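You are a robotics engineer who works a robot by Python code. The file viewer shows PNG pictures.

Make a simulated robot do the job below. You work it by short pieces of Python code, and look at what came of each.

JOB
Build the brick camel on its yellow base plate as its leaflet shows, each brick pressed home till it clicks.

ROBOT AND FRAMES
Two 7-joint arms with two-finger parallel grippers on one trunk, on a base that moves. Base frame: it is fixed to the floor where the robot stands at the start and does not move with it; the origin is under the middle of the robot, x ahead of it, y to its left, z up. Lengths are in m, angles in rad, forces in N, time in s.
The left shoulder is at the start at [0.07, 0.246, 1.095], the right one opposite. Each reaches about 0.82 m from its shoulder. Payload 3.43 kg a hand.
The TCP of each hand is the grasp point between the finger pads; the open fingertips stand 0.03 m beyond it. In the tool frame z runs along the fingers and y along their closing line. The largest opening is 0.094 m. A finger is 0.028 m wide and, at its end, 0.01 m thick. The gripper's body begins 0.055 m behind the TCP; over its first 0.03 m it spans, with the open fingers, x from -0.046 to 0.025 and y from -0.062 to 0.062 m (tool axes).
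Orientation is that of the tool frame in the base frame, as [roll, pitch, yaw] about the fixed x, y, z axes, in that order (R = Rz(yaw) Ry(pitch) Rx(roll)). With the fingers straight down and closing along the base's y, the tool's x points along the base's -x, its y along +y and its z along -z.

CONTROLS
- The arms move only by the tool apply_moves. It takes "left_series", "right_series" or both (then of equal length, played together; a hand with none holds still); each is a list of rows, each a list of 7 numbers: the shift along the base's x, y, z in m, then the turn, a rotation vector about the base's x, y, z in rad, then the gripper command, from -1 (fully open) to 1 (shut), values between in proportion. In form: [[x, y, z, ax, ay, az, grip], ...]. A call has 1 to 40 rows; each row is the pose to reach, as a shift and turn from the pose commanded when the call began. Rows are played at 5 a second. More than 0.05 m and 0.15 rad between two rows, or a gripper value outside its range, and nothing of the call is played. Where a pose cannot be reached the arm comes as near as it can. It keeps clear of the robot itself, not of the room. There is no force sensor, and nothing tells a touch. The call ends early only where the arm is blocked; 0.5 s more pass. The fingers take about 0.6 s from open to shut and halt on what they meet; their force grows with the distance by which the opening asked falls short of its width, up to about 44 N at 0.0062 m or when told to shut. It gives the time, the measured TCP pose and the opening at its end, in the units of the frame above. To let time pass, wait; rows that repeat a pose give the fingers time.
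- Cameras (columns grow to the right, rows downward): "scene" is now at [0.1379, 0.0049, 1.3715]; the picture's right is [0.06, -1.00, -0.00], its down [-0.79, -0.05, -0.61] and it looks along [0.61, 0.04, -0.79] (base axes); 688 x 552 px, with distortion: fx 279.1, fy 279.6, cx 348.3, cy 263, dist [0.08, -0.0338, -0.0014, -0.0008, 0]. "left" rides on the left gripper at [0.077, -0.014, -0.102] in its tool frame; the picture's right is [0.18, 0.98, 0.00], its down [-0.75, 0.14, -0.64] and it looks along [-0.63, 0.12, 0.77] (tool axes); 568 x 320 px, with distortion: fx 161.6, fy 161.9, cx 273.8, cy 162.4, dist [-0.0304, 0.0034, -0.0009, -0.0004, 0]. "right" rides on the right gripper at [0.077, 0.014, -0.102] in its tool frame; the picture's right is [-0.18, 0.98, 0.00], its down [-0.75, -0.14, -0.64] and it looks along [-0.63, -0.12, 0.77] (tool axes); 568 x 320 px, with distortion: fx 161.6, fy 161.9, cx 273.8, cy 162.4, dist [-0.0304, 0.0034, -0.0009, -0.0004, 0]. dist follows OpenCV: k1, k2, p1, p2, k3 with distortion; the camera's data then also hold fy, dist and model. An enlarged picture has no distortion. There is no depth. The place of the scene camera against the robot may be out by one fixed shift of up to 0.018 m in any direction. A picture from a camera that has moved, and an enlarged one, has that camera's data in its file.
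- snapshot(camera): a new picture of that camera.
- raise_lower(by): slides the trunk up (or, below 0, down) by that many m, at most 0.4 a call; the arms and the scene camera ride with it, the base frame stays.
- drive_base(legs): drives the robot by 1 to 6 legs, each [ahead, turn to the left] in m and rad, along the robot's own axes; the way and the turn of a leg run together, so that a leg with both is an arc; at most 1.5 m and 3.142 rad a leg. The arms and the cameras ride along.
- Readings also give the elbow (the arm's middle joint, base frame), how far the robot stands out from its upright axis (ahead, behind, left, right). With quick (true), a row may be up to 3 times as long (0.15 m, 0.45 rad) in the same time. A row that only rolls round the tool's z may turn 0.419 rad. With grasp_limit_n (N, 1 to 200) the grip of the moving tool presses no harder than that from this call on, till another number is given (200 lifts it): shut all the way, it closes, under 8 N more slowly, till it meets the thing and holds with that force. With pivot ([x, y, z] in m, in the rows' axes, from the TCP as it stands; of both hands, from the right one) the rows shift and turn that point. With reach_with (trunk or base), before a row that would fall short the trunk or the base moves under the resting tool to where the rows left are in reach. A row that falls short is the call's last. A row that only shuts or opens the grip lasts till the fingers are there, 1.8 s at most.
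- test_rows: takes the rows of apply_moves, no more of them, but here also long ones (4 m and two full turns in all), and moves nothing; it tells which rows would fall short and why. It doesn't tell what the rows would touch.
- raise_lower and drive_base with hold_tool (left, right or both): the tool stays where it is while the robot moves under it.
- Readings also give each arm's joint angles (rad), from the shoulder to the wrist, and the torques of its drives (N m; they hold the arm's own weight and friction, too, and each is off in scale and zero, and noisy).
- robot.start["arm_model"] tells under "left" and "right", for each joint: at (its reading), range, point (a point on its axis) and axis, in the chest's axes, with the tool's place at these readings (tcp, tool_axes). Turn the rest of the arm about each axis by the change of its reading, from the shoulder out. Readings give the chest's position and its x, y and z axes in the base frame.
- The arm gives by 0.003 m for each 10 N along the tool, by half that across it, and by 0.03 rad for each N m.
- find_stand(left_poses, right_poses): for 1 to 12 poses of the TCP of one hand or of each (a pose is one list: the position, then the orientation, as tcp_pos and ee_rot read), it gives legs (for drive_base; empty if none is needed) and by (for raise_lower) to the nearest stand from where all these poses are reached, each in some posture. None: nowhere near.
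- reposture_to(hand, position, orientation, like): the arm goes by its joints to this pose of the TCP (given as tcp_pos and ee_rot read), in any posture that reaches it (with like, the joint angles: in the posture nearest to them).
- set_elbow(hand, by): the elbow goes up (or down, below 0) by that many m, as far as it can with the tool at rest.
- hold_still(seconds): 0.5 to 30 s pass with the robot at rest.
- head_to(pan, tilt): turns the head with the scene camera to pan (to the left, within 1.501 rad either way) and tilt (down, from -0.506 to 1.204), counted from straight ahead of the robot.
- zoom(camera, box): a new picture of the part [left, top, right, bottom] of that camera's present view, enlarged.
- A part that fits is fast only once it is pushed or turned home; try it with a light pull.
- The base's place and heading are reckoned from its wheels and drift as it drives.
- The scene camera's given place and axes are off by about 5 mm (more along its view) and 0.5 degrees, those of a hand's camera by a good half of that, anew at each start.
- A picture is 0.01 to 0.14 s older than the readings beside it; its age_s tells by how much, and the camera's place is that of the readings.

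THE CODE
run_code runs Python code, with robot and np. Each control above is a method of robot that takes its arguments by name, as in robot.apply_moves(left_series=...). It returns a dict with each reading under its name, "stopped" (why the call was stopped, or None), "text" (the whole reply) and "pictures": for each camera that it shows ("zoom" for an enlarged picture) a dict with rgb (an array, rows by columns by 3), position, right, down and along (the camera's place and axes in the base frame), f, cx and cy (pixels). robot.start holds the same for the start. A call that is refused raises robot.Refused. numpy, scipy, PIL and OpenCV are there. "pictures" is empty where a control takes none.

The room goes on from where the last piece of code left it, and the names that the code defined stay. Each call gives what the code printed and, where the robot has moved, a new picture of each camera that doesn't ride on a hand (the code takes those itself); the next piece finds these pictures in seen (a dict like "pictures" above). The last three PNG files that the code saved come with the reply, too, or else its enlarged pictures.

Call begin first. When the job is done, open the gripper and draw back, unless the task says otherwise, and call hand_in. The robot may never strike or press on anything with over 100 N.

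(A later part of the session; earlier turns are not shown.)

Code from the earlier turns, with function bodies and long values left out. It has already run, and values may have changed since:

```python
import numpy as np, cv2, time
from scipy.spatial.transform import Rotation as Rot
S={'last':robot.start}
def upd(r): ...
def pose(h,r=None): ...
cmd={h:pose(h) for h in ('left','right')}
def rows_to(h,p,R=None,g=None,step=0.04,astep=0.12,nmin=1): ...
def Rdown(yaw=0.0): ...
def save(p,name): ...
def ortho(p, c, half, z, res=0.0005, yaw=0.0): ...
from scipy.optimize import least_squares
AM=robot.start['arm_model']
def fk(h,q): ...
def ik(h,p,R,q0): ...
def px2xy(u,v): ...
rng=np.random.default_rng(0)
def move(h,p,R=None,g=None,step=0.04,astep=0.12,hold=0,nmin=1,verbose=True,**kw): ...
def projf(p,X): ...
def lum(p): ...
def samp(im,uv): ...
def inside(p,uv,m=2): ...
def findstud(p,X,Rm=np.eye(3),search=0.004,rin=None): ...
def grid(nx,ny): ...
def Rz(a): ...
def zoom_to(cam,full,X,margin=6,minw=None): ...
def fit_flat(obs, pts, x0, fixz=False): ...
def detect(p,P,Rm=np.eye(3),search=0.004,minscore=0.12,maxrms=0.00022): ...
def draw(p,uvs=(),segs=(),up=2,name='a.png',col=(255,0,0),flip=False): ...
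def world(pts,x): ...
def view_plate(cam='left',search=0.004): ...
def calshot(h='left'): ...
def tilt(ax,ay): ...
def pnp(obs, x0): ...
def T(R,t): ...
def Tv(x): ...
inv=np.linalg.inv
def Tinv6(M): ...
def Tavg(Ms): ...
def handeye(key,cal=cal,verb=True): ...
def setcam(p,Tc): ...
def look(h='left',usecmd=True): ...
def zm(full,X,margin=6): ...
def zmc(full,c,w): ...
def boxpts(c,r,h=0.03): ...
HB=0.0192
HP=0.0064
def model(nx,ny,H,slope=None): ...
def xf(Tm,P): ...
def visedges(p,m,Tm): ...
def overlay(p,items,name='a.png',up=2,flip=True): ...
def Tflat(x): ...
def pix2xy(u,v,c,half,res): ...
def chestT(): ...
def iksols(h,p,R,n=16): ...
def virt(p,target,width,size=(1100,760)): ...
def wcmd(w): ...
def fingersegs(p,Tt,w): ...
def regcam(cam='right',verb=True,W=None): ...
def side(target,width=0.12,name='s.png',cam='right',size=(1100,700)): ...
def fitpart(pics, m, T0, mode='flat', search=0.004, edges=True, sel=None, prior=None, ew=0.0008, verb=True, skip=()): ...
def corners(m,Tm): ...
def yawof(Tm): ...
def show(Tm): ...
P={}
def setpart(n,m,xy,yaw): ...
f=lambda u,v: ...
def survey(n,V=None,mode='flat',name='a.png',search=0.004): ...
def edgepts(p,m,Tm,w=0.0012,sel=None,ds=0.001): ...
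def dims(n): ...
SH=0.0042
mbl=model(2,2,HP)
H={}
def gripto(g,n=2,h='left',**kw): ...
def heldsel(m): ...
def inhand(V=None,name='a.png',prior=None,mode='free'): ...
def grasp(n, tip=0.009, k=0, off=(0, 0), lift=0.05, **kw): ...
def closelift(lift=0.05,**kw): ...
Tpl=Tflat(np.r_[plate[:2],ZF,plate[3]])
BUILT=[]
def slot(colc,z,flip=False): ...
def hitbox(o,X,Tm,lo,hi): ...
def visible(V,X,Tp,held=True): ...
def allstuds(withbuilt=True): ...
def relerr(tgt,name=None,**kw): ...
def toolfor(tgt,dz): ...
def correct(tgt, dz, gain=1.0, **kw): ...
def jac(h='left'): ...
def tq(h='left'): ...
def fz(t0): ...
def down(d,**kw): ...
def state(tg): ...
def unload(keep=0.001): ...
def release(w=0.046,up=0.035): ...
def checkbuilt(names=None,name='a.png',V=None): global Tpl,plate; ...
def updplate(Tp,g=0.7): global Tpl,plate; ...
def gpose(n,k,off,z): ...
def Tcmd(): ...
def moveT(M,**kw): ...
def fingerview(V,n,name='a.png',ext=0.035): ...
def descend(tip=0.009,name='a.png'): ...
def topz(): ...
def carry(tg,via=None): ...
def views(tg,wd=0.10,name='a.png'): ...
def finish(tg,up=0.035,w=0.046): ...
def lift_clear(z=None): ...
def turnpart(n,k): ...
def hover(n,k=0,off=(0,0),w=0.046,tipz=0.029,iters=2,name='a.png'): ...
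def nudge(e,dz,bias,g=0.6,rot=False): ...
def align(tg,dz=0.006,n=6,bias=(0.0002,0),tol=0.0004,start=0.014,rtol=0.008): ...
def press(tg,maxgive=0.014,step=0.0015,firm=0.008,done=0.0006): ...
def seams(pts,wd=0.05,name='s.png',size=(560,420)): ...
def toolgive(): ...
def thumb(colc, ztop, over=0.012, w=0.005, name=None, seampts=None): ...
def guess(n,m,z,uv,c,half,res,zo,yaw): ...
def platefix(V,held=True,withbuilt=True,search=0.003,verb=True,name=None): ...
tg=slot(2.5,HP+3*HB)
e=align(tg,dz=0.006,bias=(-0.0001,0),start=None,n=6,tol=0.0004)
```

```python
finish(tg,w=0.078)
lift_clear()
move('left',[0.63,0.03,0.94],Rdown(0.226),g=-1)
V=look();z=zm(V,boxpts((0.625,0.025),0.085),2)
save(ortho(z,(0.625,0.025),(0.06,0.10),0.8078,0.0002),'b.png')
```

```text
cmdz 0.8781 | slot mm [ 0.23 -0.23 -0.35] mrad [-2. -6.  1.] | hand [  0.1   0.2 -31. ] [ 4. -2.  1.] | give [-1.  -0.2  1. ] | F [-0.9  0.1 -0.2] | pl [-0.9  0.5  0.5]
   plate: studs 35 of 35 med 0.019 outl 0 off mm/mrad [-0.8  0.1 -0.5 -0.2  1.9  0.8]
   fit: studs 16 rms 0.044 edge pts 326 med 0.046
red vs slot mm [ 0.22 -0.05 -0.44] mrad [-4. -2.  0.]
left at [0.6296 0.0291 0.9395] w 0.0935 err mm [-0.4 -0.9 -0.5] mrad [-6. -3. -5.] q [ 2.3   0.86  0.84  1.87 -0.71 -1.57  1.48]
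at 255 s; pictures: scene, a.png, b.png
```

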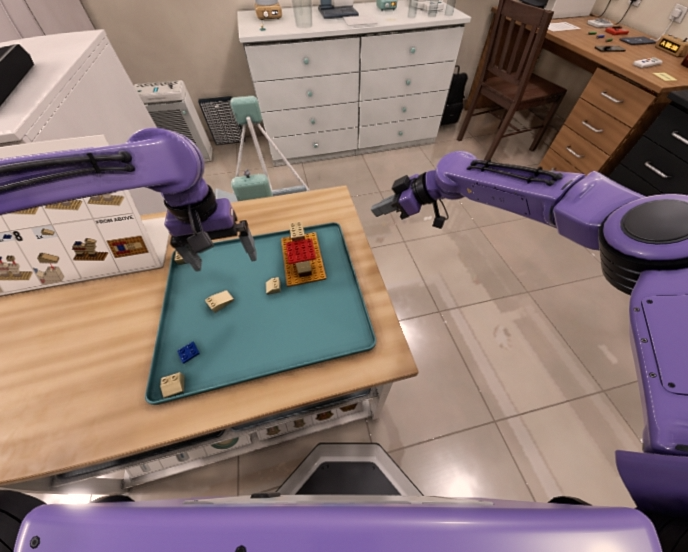

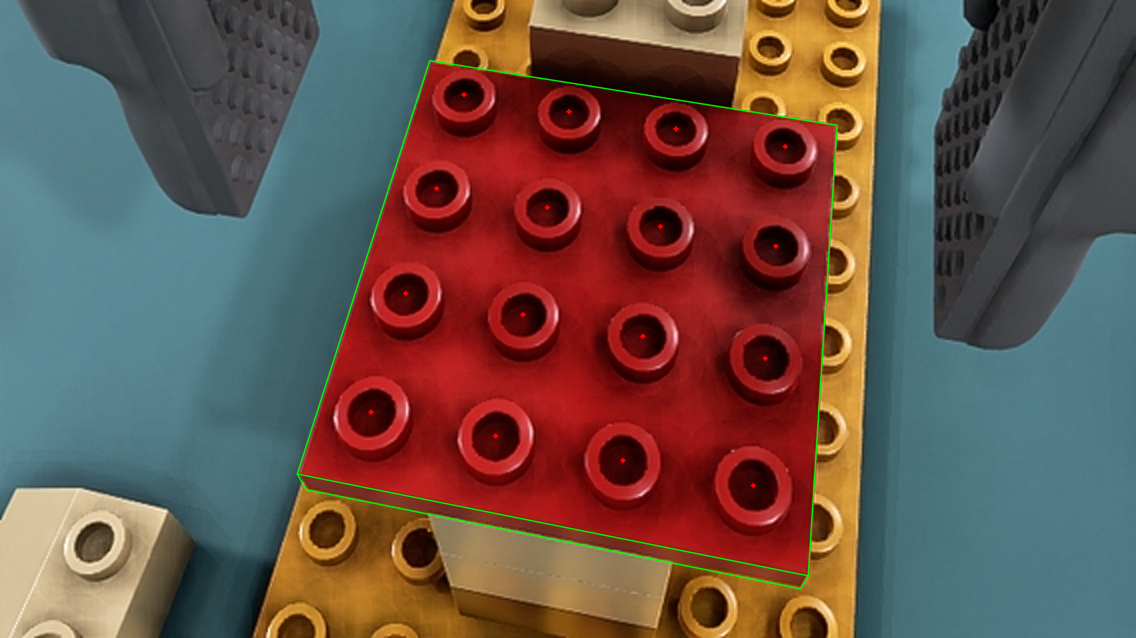

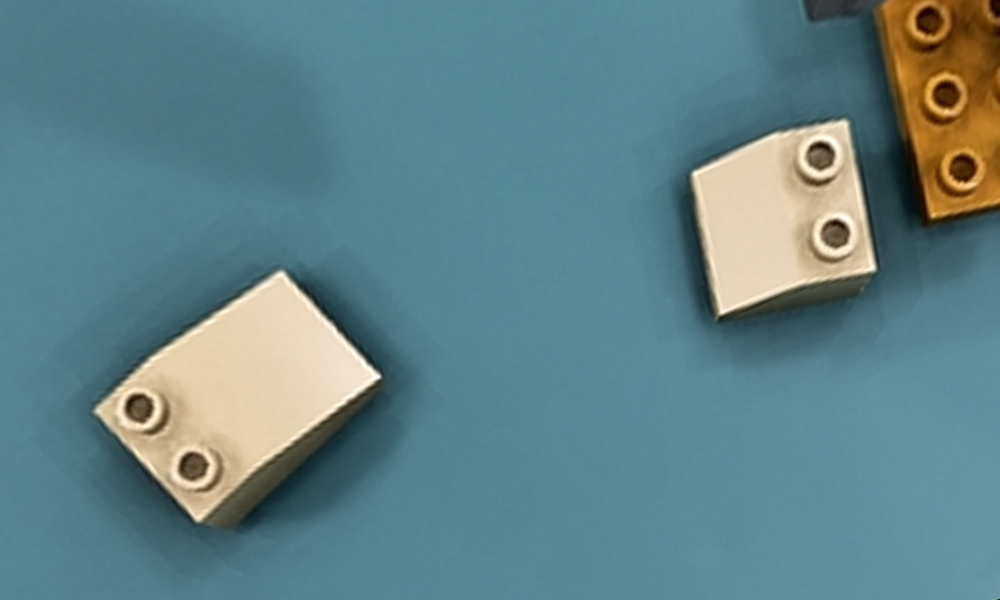

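```python
LIP=0.0064
msl=model(2,2,HB,LIP);mhd=model(3,2,HB,LIP)
guess('slA',msl,z,(826,196),(0.625,0.025),(0.06,0.10),0.0002,0.8078,1.748)
guess('head',mhd,z,(167,439),(0.625,0.025),(0.06,0.10),0.0002,0.8078,-0.83)
survey('slA',V,name='a.png');survey('head',V,name='b.png')
for yaw in (0.3,-2.84):
    print(yaw,iksols('left',[0.432,0.115,0.823],Rdown(yaw),6)[:2],iksols('left',[0.432,0.115,0.89],Rdown(yaw),6)[:2])
print(S['last']['chest position'],S['last']['trunk travel left (down, up)'])
```

```text
fit: studs 2 rms 0.093 edge pts 243 med 0.148
slA (array([ 0.6448, -0.0326,  0.7844]), array([0.    , 0.    , 1.7524]))
   fit: studs 2 rms 0.075 edge pts 246 med 0.081
head (array([0.6086, 0.0805, 0.7844]), array([ 0.    ,  0.    , -0.8174]))
0.3 [] []
-2.84 [] []
[0.1373, -0.203, 1.081] [-0.663, 0.177]
at 255 s; pictures: a.png, b.png
```

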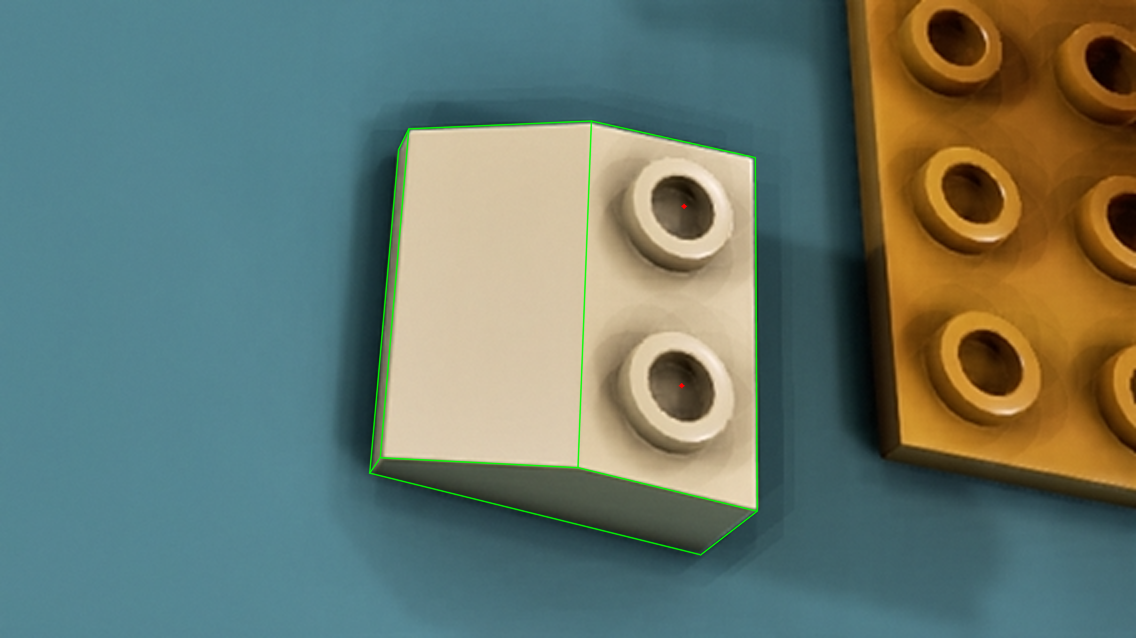

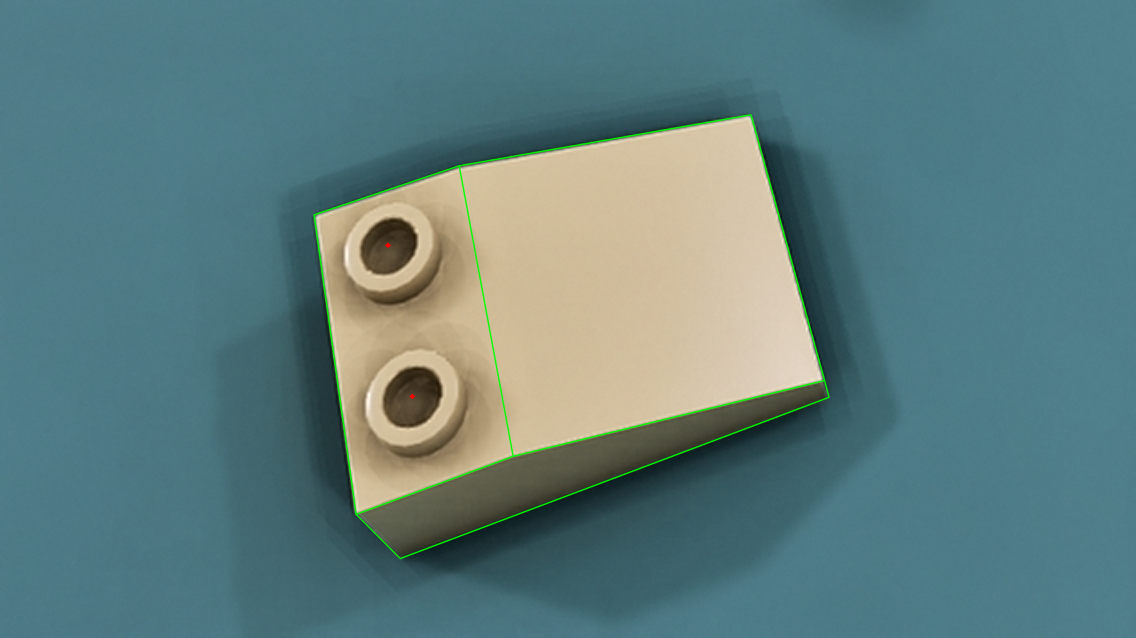

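```python
def iks2(h,p,R,cz,n=6,q0=None):
    C=chestT();C[2,3]=cz;Tc=inv(C)@T(R,p);rg=np.array(AM[h]['range']);best=None
    for i in range(n):
        q,e,m=ik(h,Tc[:3,3],Tc[:3,:3],np.array(S['last'][h+'_joint angles'])+(rng.normal(size=7)*0.3 if i else 0))
        s=(e>0.5,-round(m,2),round(e,1),list(np.round(q,2)))
        if best is None or s<best: best=s
    return best
for cz in (1.17,1.24):
    for p,yaw in [([0.432,0.115,0.823],0.3),([0.432,0.115,0.885],0.3),([0.432,0.115,0.823],-2.84),([0.432,0.115,0.885],-2.84),([0.49,0.115,0.815],0.7),([0.72,-0.1,0.93],0.226)]:
        b=iks2('left',p,Rdown(yaw),cz,3);print(cz,p,yaw,b[0],b[1],b[2],np.array(b[3]))
```

```text
1.17 [0.432, 0.115, 0.823] 0.3 False -0.1 0.0 [ 1.76  1.66  0.77  2.41 -1.65 -1.42  1.58]
1.17 [0.432, 0.115, 0.885] 0.3 True -0.0 1.2 [ 2.06  1.82  0.72  2.51 -1.41 -1.75  1.62]
1.17 [0.432, 0.115, 0.823] -2.84 False -0.1 0.0 [ 1.61  1.65  0.92  2.41 -1.65 -1.4  -1.56]
1.17 [0.432, 0.115, 0.885] -2.84 True -0.0 1.2 [ 2.58 -0.02 -0.31  2.51 -2.08  0.24 -1.11]
1.17 [0.49, 0.115, 0.815] 0.7 False -0.29 0.0 [ 1.86  1.41  0.71  2.22 -1.55 -1.29  1.95]
1.17 [0.72, -0.1, 0.93] 0.226 False -0.75 0.0 [ 1.85  0.35  1.    1.31 -0.77 -1.42  1.46]
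1.24 [0.432, 0.115, 0.823] 0.3 False -0.26 0.0 [ 1.69  1.43  0.62  2.25 -1.87 -1.1   1.63]
1.24 [0.432, 0.115, 0.885] 0.3 False -0.12 0.0 [ 1.79  1.64  0.72  2.4  -1.68 -1.38  1.58]
1.24 [0.432, 0.115, 0.823] -2.84 False -0.26 0.0 [ 1.64  1.44  0.67  2.25 -1.87 -1.11 -1.52]
1.24 [0.432, 0.115, 0.885] -2.84 False -0.12 0.0 [ 1.74  1.64  0.77  2.4  -1.68 -1.38 -1.56]
1.24 [0.49, 0.115, 0.815] 0.7 False -0.45 0.0 [ 1.51  1.28  0.87  2.07 -1.72 -1.09  1.95]
1.24 [0.72, -0.1, 0.93] 0.226 False -0.73 0.0 [ 1.68  0.33  1.03  1.25 -0.92 -1.34  1.44]
at 255 s; pictures: none, as the robot has not moved
```

```python
r=upd(robot.raise_lower(by=0.16,hold_tool='both'));print(r['text'])
for h in cmd:
    pm,Rm=pose(h);print(h,np.round((pm-cmd[h][0])*1000,1),np.round((Rm*cmd[h][1].inv()).as_rotvec()*1000))
rows=rows_to('left',[0.47,0.115,0.905],Rdown(0.226))
print(robot.test_rows(left_series=[[float(x) for x in r] for r in rows])['text'])
```

```text
time_s: 257.6
left_tcp_pos: [0.6291, 0.0296, 0.9391]
left_ee_rot: [-3.141, -0.001, -2.922]
left_width: 0.0935
left_joint angles: [1.948, 0.803, 0.778, 1.815, -1.082, -1.197, 1.426]
left_joint torques: [13.52, -1.68, 7.56, -1.47, -0.08, 0.19, -0.03]
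left_elbow: [0.4247, 0.232, 1.2995]
right_tcp_pos: [0.825, -0.3057, 0.8757]
right_ee_rot: [3.139, 0.854, -1.941]
right_width: 0.0001
right_joint angles: [1.318, 0.216, 1.028, 0.539, 0.115, -0.902, -1.372]
right_joint torques: [19.3, -0.38, 4.9, -2.4, 0.5, 0.16, 0.02]
right_elbow: [0.4782, -0.4926, 1.1547]
trunk travel left (down, up): [-0.823, 0.017]
robot x, y, heading: [0.1393, -0.203, -0.015]
stands out: [0.724, 0.272, 0.52, 0.357]
chest position: [0.1391, -0.202, 1.2415]
chest axes: [[0.9999, -0.015, -0.0002], [0.015, 0.9999, -0.0001], [0.0002, 0.0001, 1.0]]
head pan, tilt: [0.0, 0.902]
left [-0.9 -0.4 -0.9] [-1.  1. -6.]
right [0.8 0.6 0.2] [4. 0. 3.]
every row is in reach
at 258 s; pictures: scene
```

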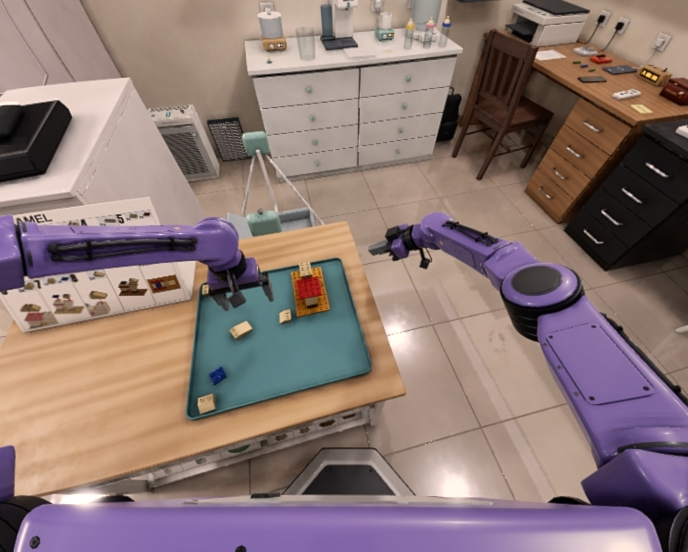

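```python
move('left',[0.465,0.125,0.905],Rdown(0.226))
V=look();z=zm(V,boxpts((0.46,0.115),0.06),2)
save(ortho(z,(0.46,0.115),(0.07,0.07),0.80,0.0002),'b.png');print(V['position'])
```

```text
left at [0.464  0.1294 0.9053] w 0.0935 err mm [-1.   4.4  0.3] mrad [-1. -1. -5.] q [ 2.2   1.64  0.43  2.33 -1.54 -1.47  1.44]  
[0.39377529 0.09989922 1.00707311]
at 260 s; pictures: scene, b.png
```

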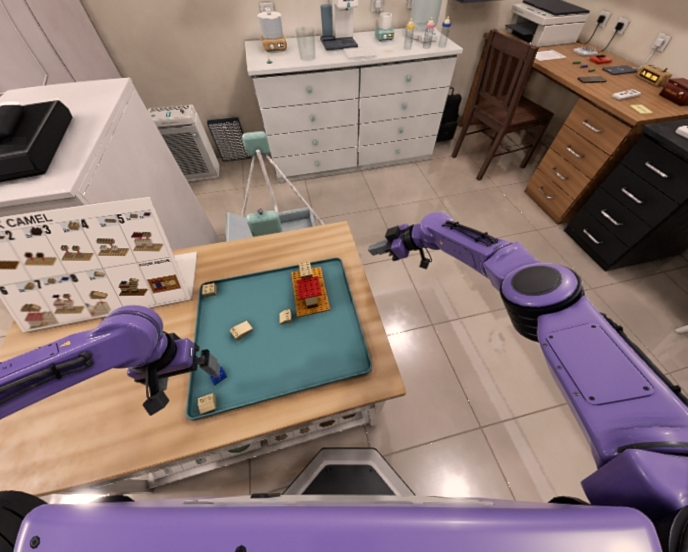

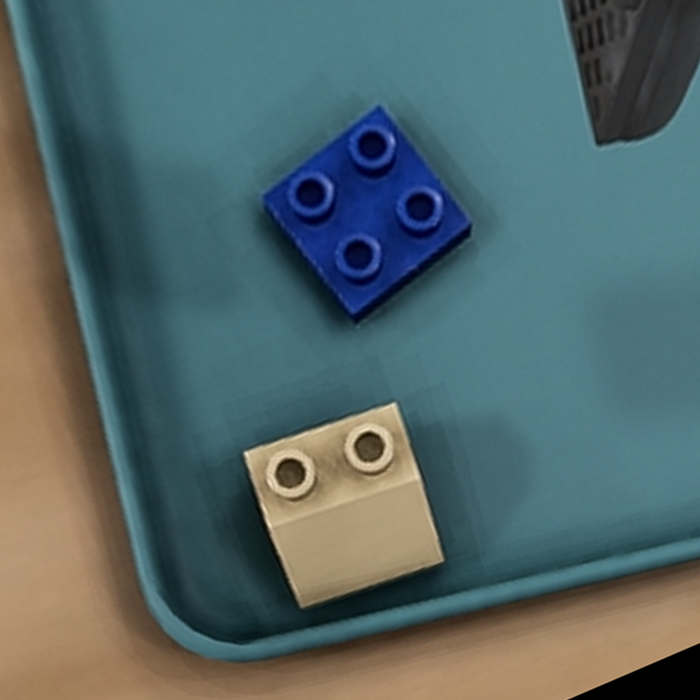

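```python
guess('slB',msl,z,(329,461),(0.46,0.115),(0.07,0.07),0.0002,0.80,0.30-np.pi)
guess('blue',mbl,z,(365,203),(0.46,0.115),(0.07,0.07),0.0002,0.80,0.66)
survey('slB',V,name=None);survey('blue',V,name=None)
move('left',[0.46,0.12,0.89],Rdown(-1.3),g=wcmd(0.041))
def lift_clear(z=None,force=False):
    p=cmd['left'][0];d=np.linalg.norm(p[:2]-Tpl[:2,3])
    z=z or (max(topz()+0.03+0.025,0.89) if (d<0.16 or force) else 0.885)
    if p[2]<z: move('left',np.r_[p[:2],z],verbose=False)
hover('slB',off=(-0.002,0),w=0.041,iters=3);print(S['last']['left_joint angles'])
```

```text
fit: studs 2 rms 0.035 edge pts 206 med 0.056
slB (array([0.4288, 0.116 , 0.7844]), array([ 0.    ,  0.    , -2.8249]))
   fit: studs 4 rms 0.047 edge pts 204 med 0.079
blue (array([0.4924, 0.1125, 0.7844]), array([0.    , 0.    , 0.6606]))
left at [0.4582 0.1204 0.8894] w 0.0415 err mm [-1.8  0.4 -0.6] mrad [1. 4. 4.] q [ 2.17  1.57  0.4   2.33 -1.6  -1.37 -0.05]  
   fit: studs 2 rms 0.087 edge pts 232 med 0.043
slB (array([0.4294, 0.1167, 0.7844]), array([ 0.    ,  0.    , -2.8256]))
   fit: studs 2 rms 0.092 edge pts 227 med 0.079
slB (array([0.4293, 0.1158, 0.7844]), array([ 0.    ,  0.    , -2.8247]))
   hover err (tool) mm/mrad [-0.1  0.2  1.   1.4  2.5 -1.3]
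[2.046, 1.475, 0.311, 2.304, -1.813, -1.15, -1.525]
at 268 s; pictures: scene, a.png
```

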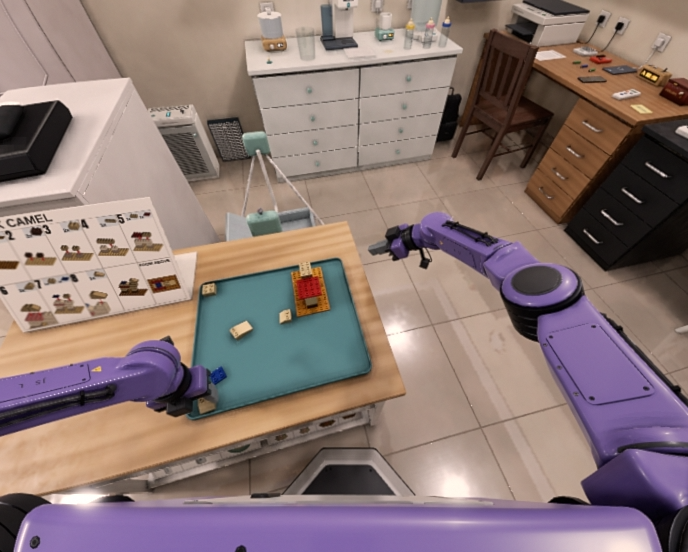

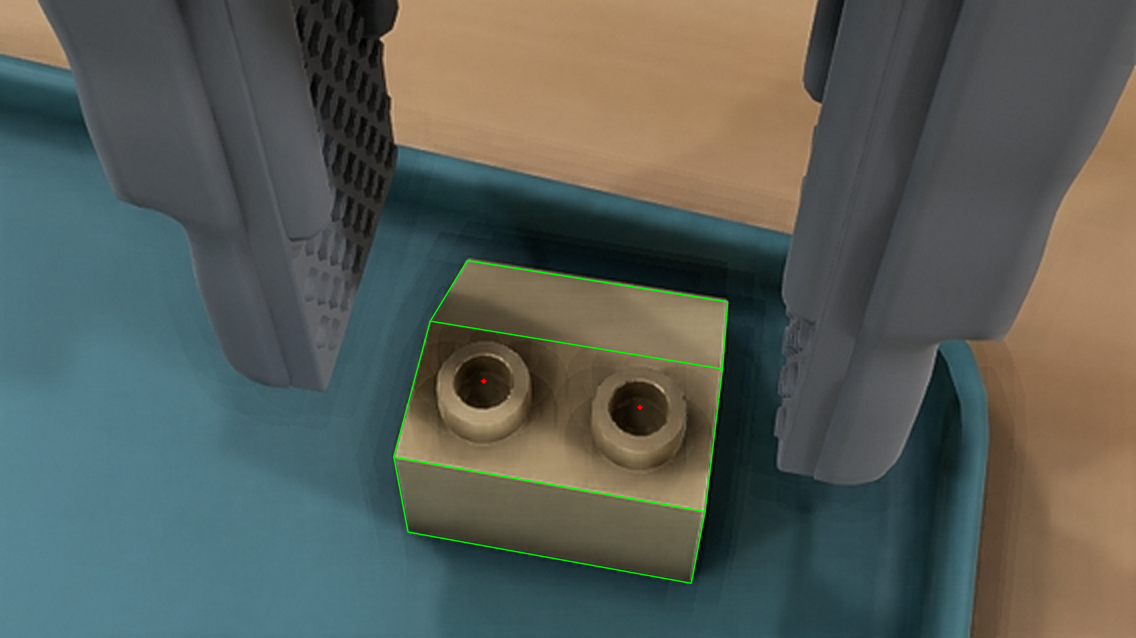

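```python
PRI={'w':np.array([20,20,20,3,3,1.])}
def state(tg):
    V=look(usecmd=False);m=H['m'];T0=V['Tt']@H['T'];z=zm(V,corners(m,T0),5)
    Tb=fitpart([z],m,T0,'free',0.003,sel=H.get('sel',heldsel(m)),prior=PRI['w'],verb=False);H['T']=inv(V['Tt'])@Tb
    Tp=platefix(V,verb=False);E=inv(Tp@tg)@Tb;e=Tinv6(E);D=T(Rdown(0),[0,0,0])@H['T']
    if tg[0,0]<0: e=e*[-1,-1,1,-1,-1,1];D=D@T(Rz(np.pi),[0,0,0])   # always told in the plate's axes
    Tt=Tpl@inv(Tp)@V['Tt'];give=(Tt[:3,3]-cmd['left'][0])*1000
    H['V']=V;H['Tp']=Tp;H['Tb']=Tb;H['z']=z;H['give']=give
    print('cmdz %.4f'%cmd['left'][0][2],'| slot mm',np.round(e[:3]*1000,2),'mrad',np.round(e[3:]*1000,0),'| hand',np.round(D[:3,3]*1000,1),np.round(Rot.from_matrix(D[:3,:3]).as_rotvec()*1000),'| give',np.round(give,1),'| Fz',fz(H['t0'])[2],'| n',H['nst'])
    return e
def nudge(e,dz,bias,g=0.6,rot=False):
    d=-Tpl[:3,:3]@np.r_[(e[:2]-bias)*g,e[2]-dz]
    if rot:
        M=Tcmd();c=H['Tb'][:3,3];Rw=Rot.from_rotvec(-Tpl[:3,:3]@e[3:]*g)
        M=T(np.eye(3),c+d)@T(Rw,[0,0,0])@T(np.eye(3),-c)@M;moveT(M,verbose=False,step=0.006)
    else: move('left',cmd['left'][0]+d,verbose=False,step=0.006)
def pregrip():
    V=look();n=H['n'];Tm=survey(n,V,mode='flatz',name=None);H['T']=inv(V['Tt'])@Tm
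    print('   before closing',np.round((T(Rdown(0),[0,0,0])@H['T'])[:3,3]*1000,2))
descend(0.0075,name='c.png');pregrip()
PRI['w']=np.array([30,20,200,20,20,1.])
gripto(1.0,3);inhand(name=None,prior=PRI['w'])
move('left',cmd['left'][0]+[0,0,0.05],step=0.015);inhand(name='b.png',prior=PRI['w']);
```

```text
fit: studs 2 rms 0.099 edge pts 231 med 0.071
slB (array([0.4294, 0.1169, 0.7844]), array([ 0.    ,  0.    , -2.8247]))
   at grip err (tool) mm/mrad [ 0.5  0.5  0.8  1.1  3.  -3.1]
   fit: studs 2 rms 0.086 edge pts 231 med 0.064
slB (array([0.4292, 0.1169, 0.7839]), array([ 0.    ,  0.    , -2.8248]))
   before closing [  1.64   0.52 -38.78]
left at [0.4298 0.1186 0.823 ] w 0.0303 err mm [-1.5  1.3  1.1] mrad [-4.  4. -3.] q [ 1.95  1.35  0.32  2.25 -1.88 -1.01 -1.48]  
   fit: studs 2 rms 0.064 edge pts 122 med 0.036
   in hand (mm, ahead/left/up of TCP) [  1.77   0.25 -38.51] rot mrad [-1.4 -8.9  2.2]
left at [0.4311 0.1198 0.8725] w 0.0303 err mm [-0.2  2.5  0.6] mrad [-4.  3. -3.] q [ 2.14  1.68  0.34  2.37 -1.72 -1.39 -1.58]  
   fit: studs 2 rms 0.051 edge pts 122 med 0.028
   in hand (mm, ahead/left/up of TCP) [  1.74   0.24 -38.57] rot mrad [-1.7 -7.6  3.3]
at 272 s; pictures: scene, c.png, b.png
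```

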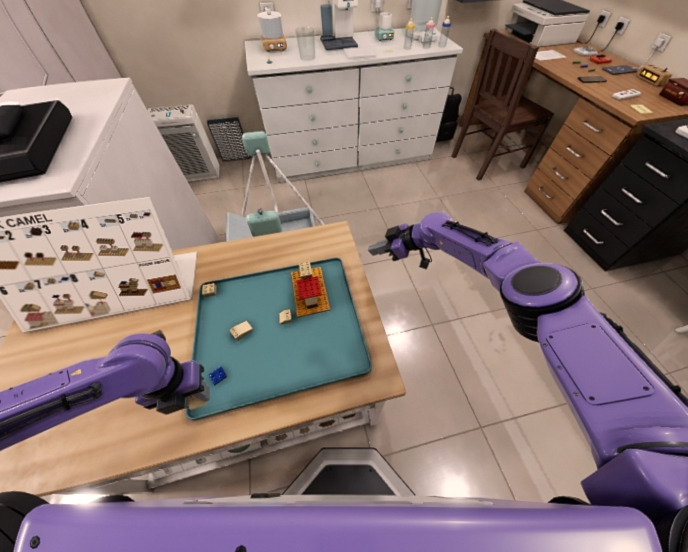

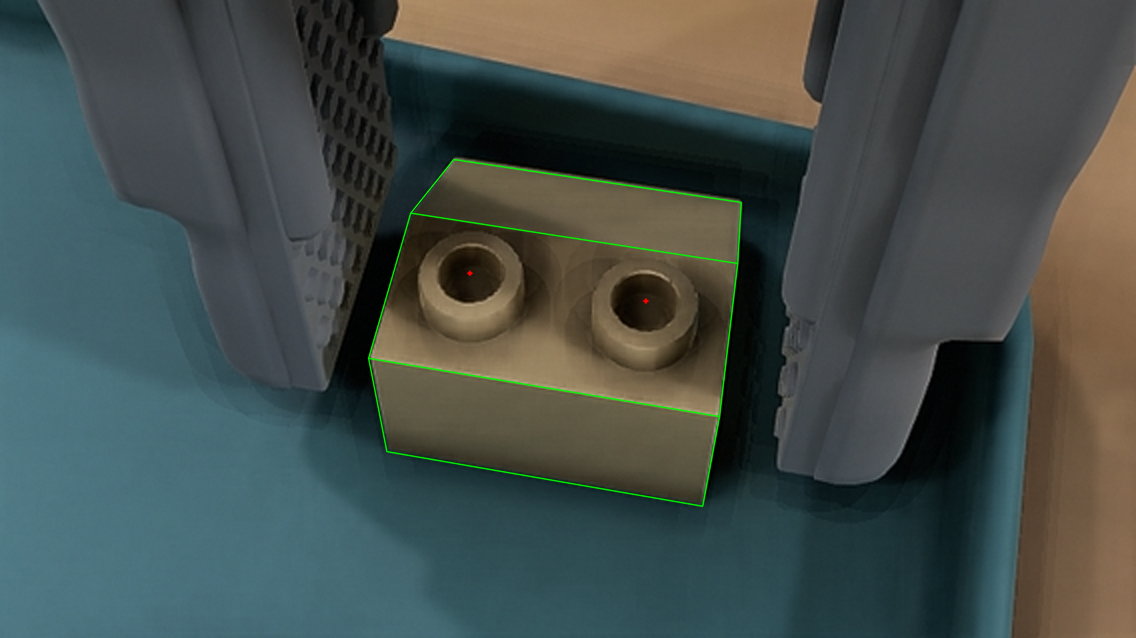

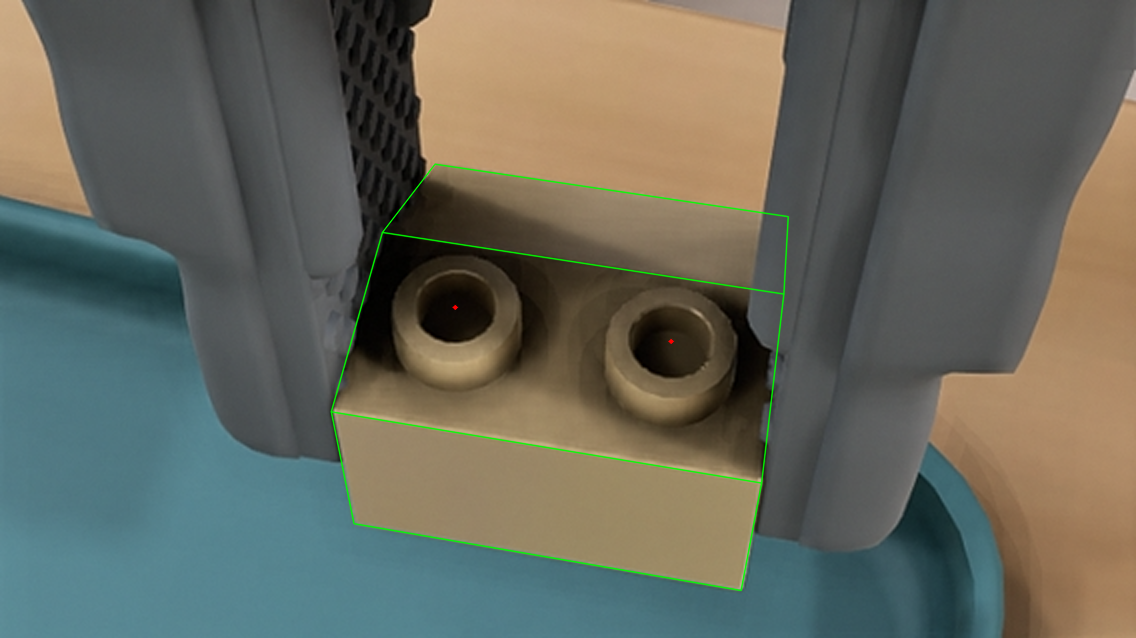

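```python
move('left',[0.56,0.04,0.93],Rdown(-1.3))
tg=slot(3.5,2*HP+3*HB);carry(tg@T(np.eye(3),[-0.003,0,0]))
e=align(tg,dz=0.022,bias=(-0.003,0),start=None,n=2,tol=0.0008,rtol=0.008)
e=align(tg,dz=0.007,bias=(-0.002,0),start=None,n=3,tol=0.0006,rtol=0.008)
e=align(tg,dz=0.006,bias=(0,0),start=None,n=6)
views(tg,0.10)
```

```text
left at [0.559  0.0388 0.9302] w 0.0303 err mm [-1.  -1.2  0.2] mrad [-0. -3. -3.] q [ 2.1   0.91  0.59  2.09 -1.25 -1.1   0.03]  
left at [ 0.7139 -0.0987  0.9369] w 0.0303 err mm [-2.2  1.1  1.5] mrad [ 1. -5. -0.] q [ 1.88  0.2   0.69  1.28 -0.63 -1.11  1.27]  
cmdz 0.9354 | slot mm [-4.33  0.58 43.82] mrad [-2. -9. -1.] | hand [  1.6   0.1 -38.2] [ -2. -11.   2.] | give [-1.5  0.5  1.4] | Fz 0.0 | n 21
cmdz 0.9135 | slot mm [-3.11 -0.98 21.65] mrad [-0.  1. -2.] | hand [  1.6   0.1 -38.3] [ -3. -11.   2.] | give [-0.9 -0.6  1.2] | Fz 1.1 | n 19
cmdz 0.9139 | slot mm [-3.14 -1.01 21.58] mrad [-0. -1. -2.] | hand [  1.6   0.1 -38.3] [ -3. -11.   2.] | give [-0.9 -1.2  0.8] | Fz 4.0 | n 19
cmdz 0.9139 | slot mm [-3.14 -1.02 21.57] mrad [-1. -1. -3.] | hand [  1.6   0.1 -38.4] [ -4. -11.   2.] | give [-0.9 -1.2  0.8] | Fz 0.0 | n 19
cmdz 0.8993 | slot mm [-2.22  1.11  8.46] mrad [-2. -0. -3.] | hand [  1.6   0.  -38.2] [ -4. -11.   1.] | give [-1.   0.3  2.2] | Fz -1.7 | n 16
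cmdz 0.8979 | slot mm [-2.21  0.08  5.93] mrad [-2.  1. -3.] | hand [  1.6   0.  -38.3] [ -5. -11.   1.] | give [-1.  -0.2  1.2] | Fz -3.4 | n 17
cmdz 0.8979 | slot mm [-2.19  0.07  5.89] mrad [-3.  1. -3.] | hand [  1.6   0.  -38.4] [ -5. -11.   1.] | give [-1.  -0.2  1.2] | Fz 0.0 | n 17
cmdz 0.8980 | slot mm [-1.37 -0.12  5.63] mrad [-3.  1. -4.] | hand [  1.6  -0.  -38.3] [ -6. -11.  -0.] | give [-1.7 -0.4  0.7] | Fz 1.4 | n 17
cmdz 0.8983 | slot mm [0.15 0.4  6.37] mrad [-4.  1. -4.] | hand [  1.6   0.  -38.4] [ -6. -11.   0.] | give [-1.   0.2  1.2] | Fz 1.2 | n 17
cmdz 0.8980 | slot mm [-0.14  0.13  6.44] mrad [-4. -1. -4.] | hand [  1.6  -0.  -38.2] [ -7. -11.  -1.] | give [-1.2  0.1  1.5] | Fz 2.9 | n 17
at 284 s; pictures: scene, s.png, a.png
```

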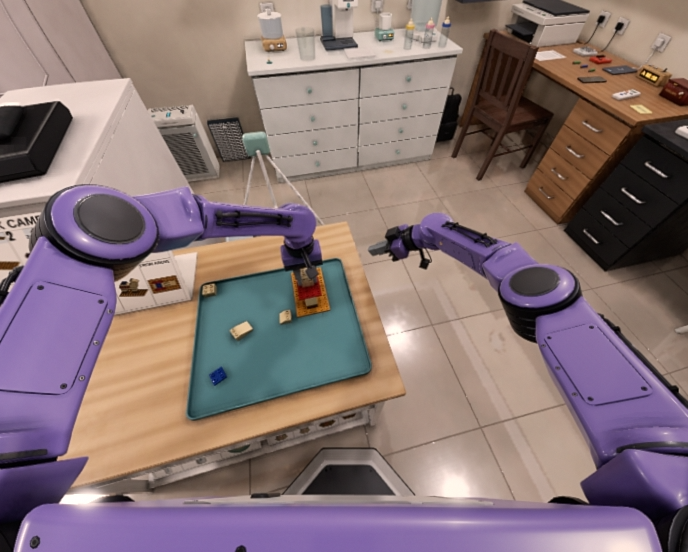

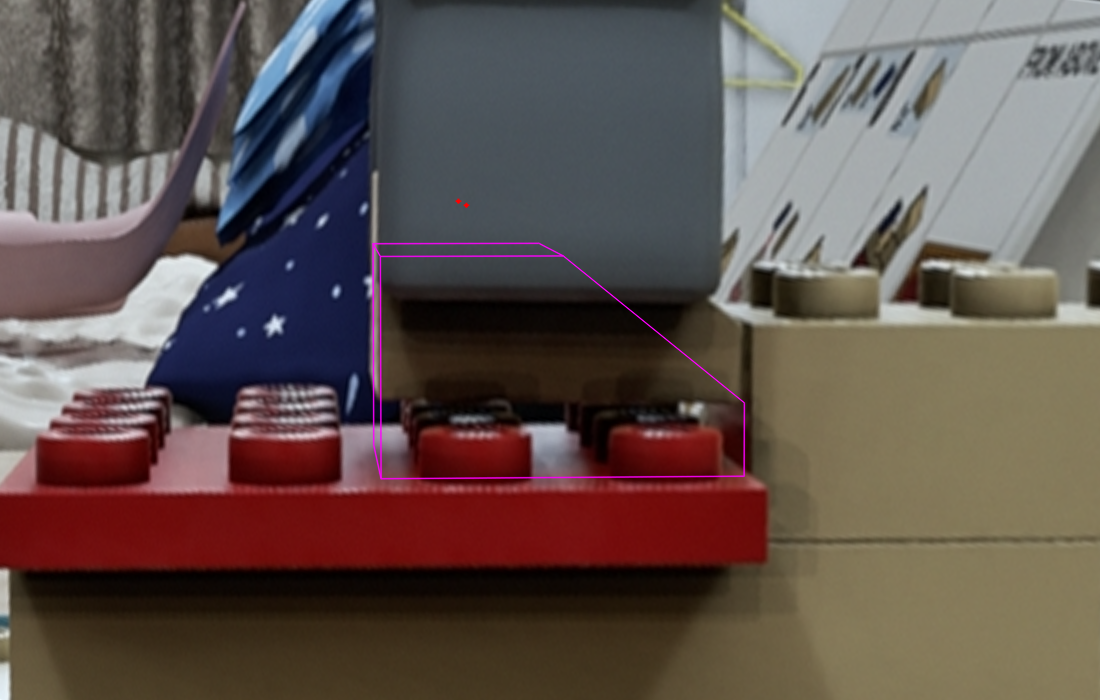

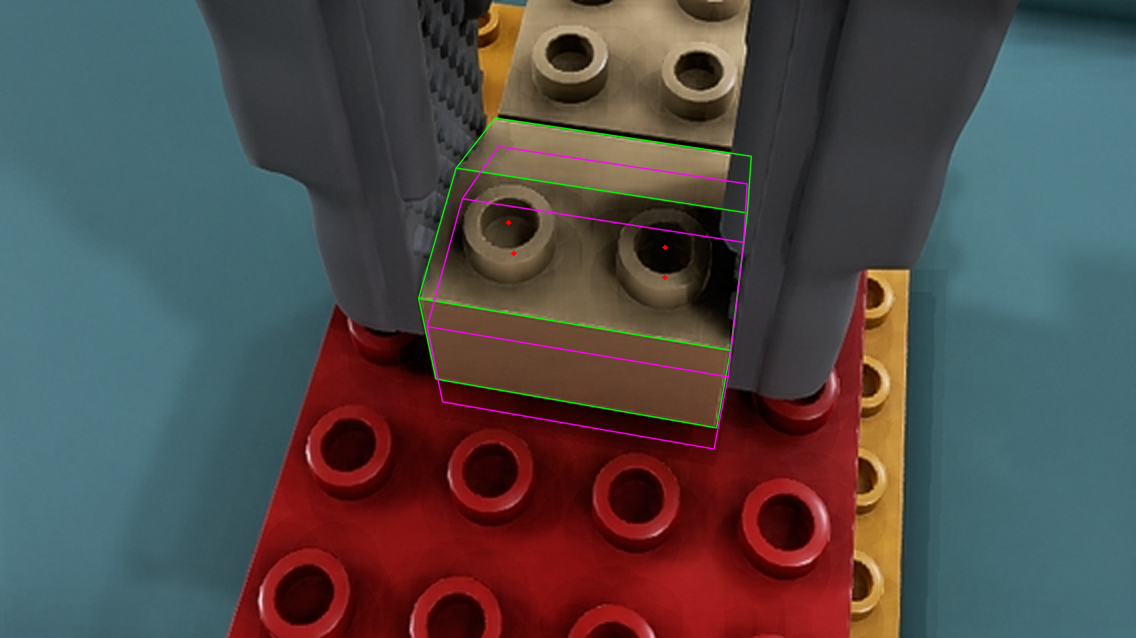

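```python
ok=press(tg,firm=0.011)
q=side(xf(Tpl,[-0.02,0,0.075]),0.10,'b.png')
if ok: finish(tg,w=0.044)
q=side(xf(Tpl,[-0.02,0,0.075]),0.10,'s.png')
```

```text
cmdz 0.8965 | slot mm [-0.31  0.19  4.48] mrad [-5. -0. -4.] | hand [  1.6  -0.  -38.4] [ -7. -11.  -0.] | give [-1.4  0.1  1.2] | Fz 0.6 | n 17
cmdz 0.8950 | slot mm [ 0.2  -0.21  3.91] mrad [-5. -0. -4.] | hand [  1.6  -0.1 -38.3] [ -7. -11.  -1.] | give [-0.8 -0.1  2.1] | Fz -3.1 | n 17
cmdz 0.8935 | slot mm [ 0.23 -0.19  3.63] mrad [-5.  0. -3.] | hand [  1.7  -0.  -38.4] [ -8. -11.  -1.] | give [-0.8 -0.1  3.4] | Fz -5.9 | n 17
cmdz 0.8920 | slot mm [ 0.2  -0.23  3.58] mrad [-6. -1. -4.] | hand [  1.6  -0.1 -38.3] [ -8. -11.  -1.] | give [-0.9 -0.1  4.8] | Fz -8.5 | n 17
cmdz 0.8905 | slot mm [ 0.26 -0.23  3.24] mrad [-6. -1. -4.] | hand [  1.7  -0.1 -38.4] [ -9. -10.  -1.] | give [-0.9 -0.1  6. ] | Fz -10.4 | n 17
cmdz 0.8890 | slot mm [ 0.23 -0.26  3.17] mrad [-6. -2. -4.] | hand [  1.6  -0.1 -38.3] [ -9. -11.  -2.] | give [-0.9 -0.2  7.4] | Fz -12.4 | n 17
cmdz 0.8875 | slot mm [ 0.26 -0.26  0.64] mrad [-6. -3. -5.] | hand [  1.7  -0.1 -38.4] [ -9. -11.  -2.] | give [-0.9 -0.2  6.4] | Fz -10.6 | n 17
cmdz 0.8860 | slot mm [ 0.29 -0.29  0.46] mrad [-7. -4. -5.] | hand [  1.7  -0.1 -38.4] [-10. -12.  -2.] | give [-0.9 -0.2  7.7] | Fz -15.0 | n 17
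cmdz 0.8827 | slot mm [ 0.26 -0.31  0.33] mrad [-11.  -8.  -4.] | hand [  1.7  -0.1 -38.4] [-10. -11.  -2.] | give [-1.1 -0.1 10.8] | Fz -22.0 | n 19
seated
cmdz 0.8925 | slot mm [ 0.28 -0.29  0.33] mrad [-13.  -6.  -5.] | hand [  1.7  -0.1 -38.4] [-11. -12.  -2.] | give [-1.1 -0.   1. ] | Fz -0.0 | n 17
   plate: studs 31 of 31 med 0.025 outl 0 off mm/mrad [ 0.   0.5 -0.2  1.5  2.1 -0.7]
   fit: studs 2 rms 0.024 edge pts 231 med 0.017
slB vs slot mm [ 0.16 -0.09  0.32] mrad [-5. -4. -0.]
at 292 s; pictures: scene, b.png, a.png, s.png
```

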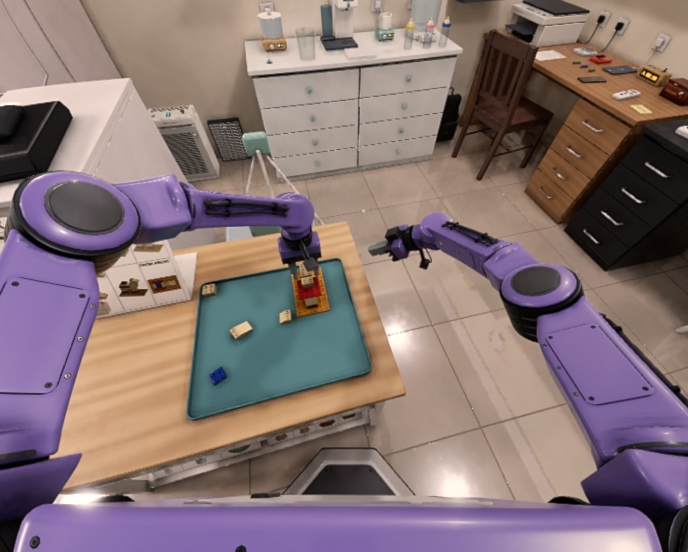

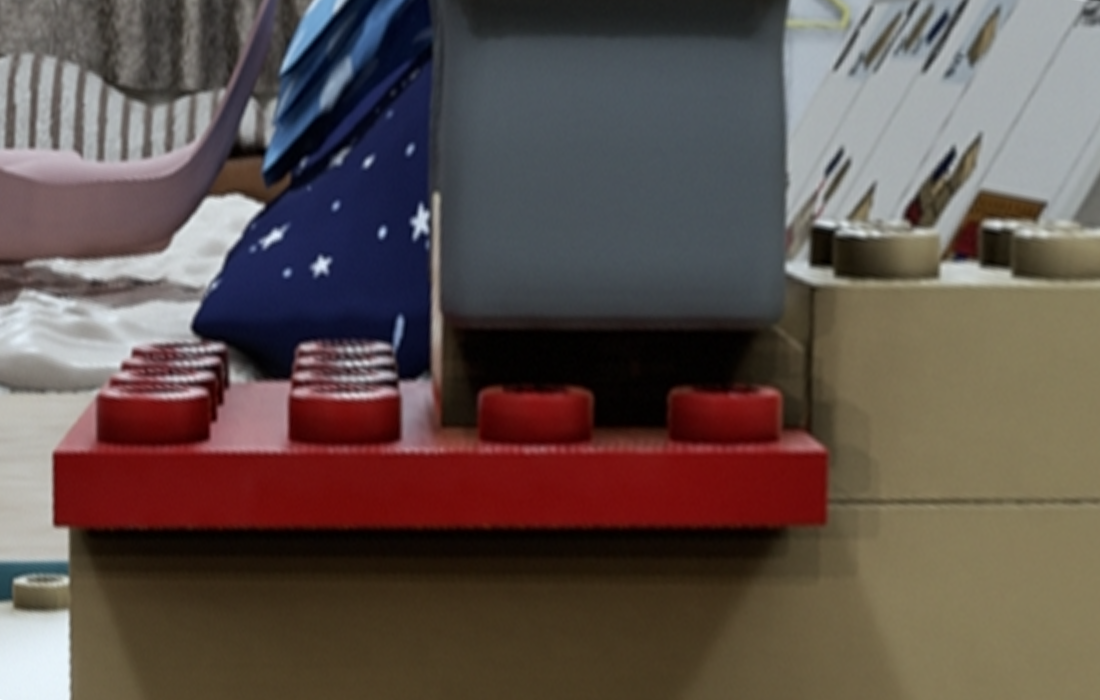

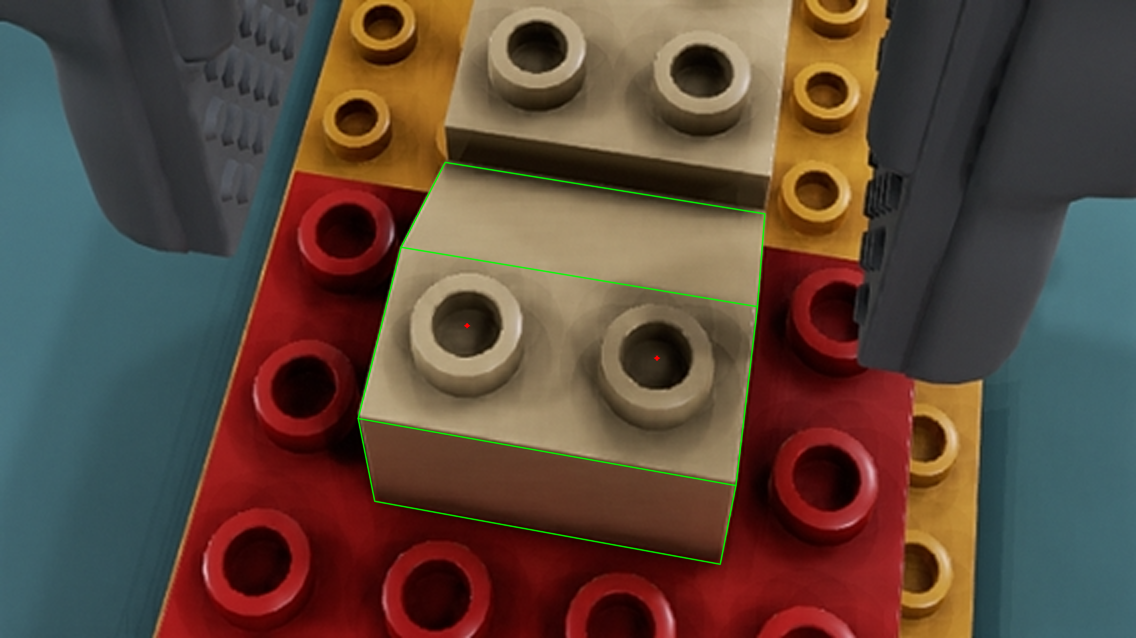

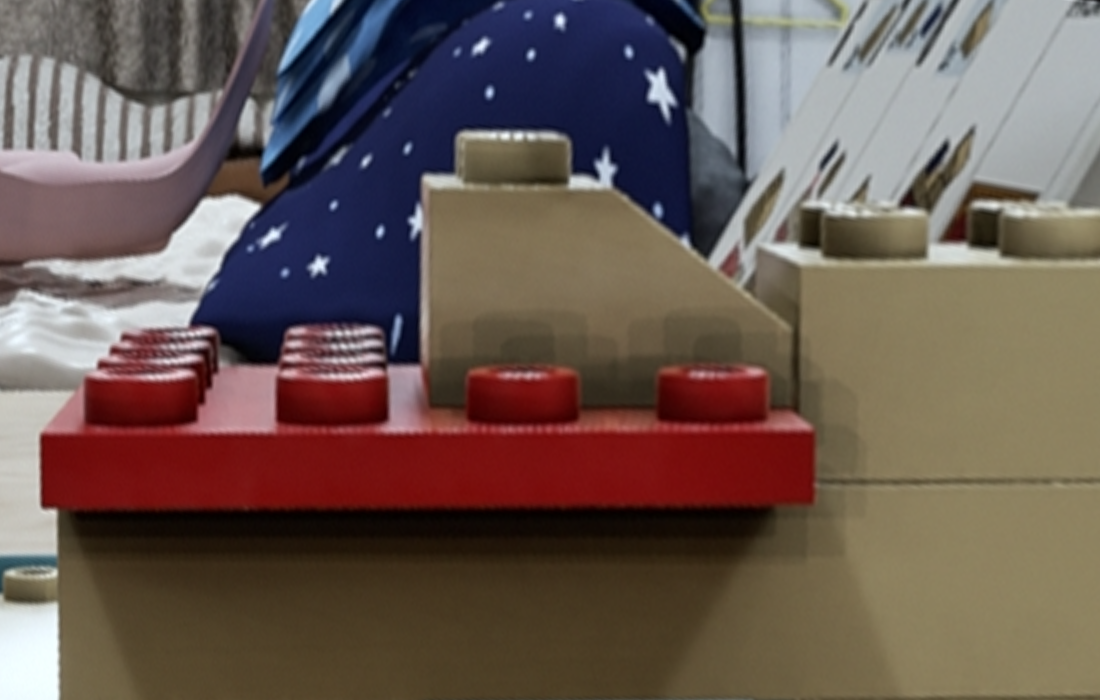

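```python
hover('slA',k=-2,off=(0.0003,0),w=0.042,iters=3);descend(0.0075,name='c.png');pregrip()
gripto(1.0,3);inhand(name=None,prior=PRI['w'])
move('left',cmd['left'][0]+[0,0,0.05],step=0.015);inhand(name='b.png',prior=PRI['w']);
```

```text
fit: studs 2 rms 0.034 edge pts 206 med 0.121
slA (array([ 0.6456, -0.0327,  0.7844]), array([0.    , 0.    , 1.7543]))
   fit: studs 2 rms 0.055 edge pts 206 med 0.162
slA (array([ 0.6453, -0.0326,  0.7844]), array([0.    , 0.    , 1.7547]))
   hover err (tool) mm/mrad [ 0.2 -0.6  0.8  0.5 -1.  -0.9]
   fit: studs 2 rms 0.040 edge pts 206 med 0.181
slA (array([ 0.6449, -0.0324,  0.7844]), array([0.    , 0.    , 1.7553]))
   hover err (tool) mm/mrad [-0.2  0.   0.8  1.3 -0.7 -2.7]
   fit: studs 2 rms 0.052 edge pts 206 med 0.170
slA (array([ 0.6461, -0.0326,  0.7844]), array([0.    , 0.    , 1.7546]))
   at grip err (tool) mm/mrad [-0.6  1.1  0.2  0.6 -0.9 -0.7]
   fit: studs 2 rms 0.027 edge pts 206 med 0.036
slA (array([ 0.6464, -0.0335,  0.7834]), array([0.    , 0.    , 1.7566]))
   before closing [  1.78   1.19 -38.7 ]
left at [ 0.6446 -0.0329  0.8226] w 0.0302 err mm [-0.4 -0.6  1.4] mrad [ 4. -0. -2.] q [ 1.62  0.5   0.81  1.52 -1.21 -0.98 -0.15]  
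   fit: studs 2 rms 0.021 edge pts 123 med 0.259
   in hand (mm, ahead/left/up of TCP) [  1.96   0.22 -38.97] rot mrad [    0.5     1.3 -3138.6]
left at [ 0.644  -0.031   0.8712] w 0.0302 err mm [-1.   1.3 -0. ] mrad [ 4. -1. -2.] q [ 1.73  0.56  0.82  1.62 -1.16 -1.06 -0.12]  
   fit: studs 2 rms 0.027 edge pts 123 med 0.276
   in hand (mm, ahead/left/up of TCP) [  1.94   0.21 -38.88] rot mrad [    0.4     1.2 -3139. ]
at 302 s; pictures: scene, a.png, c.png, b.png
```

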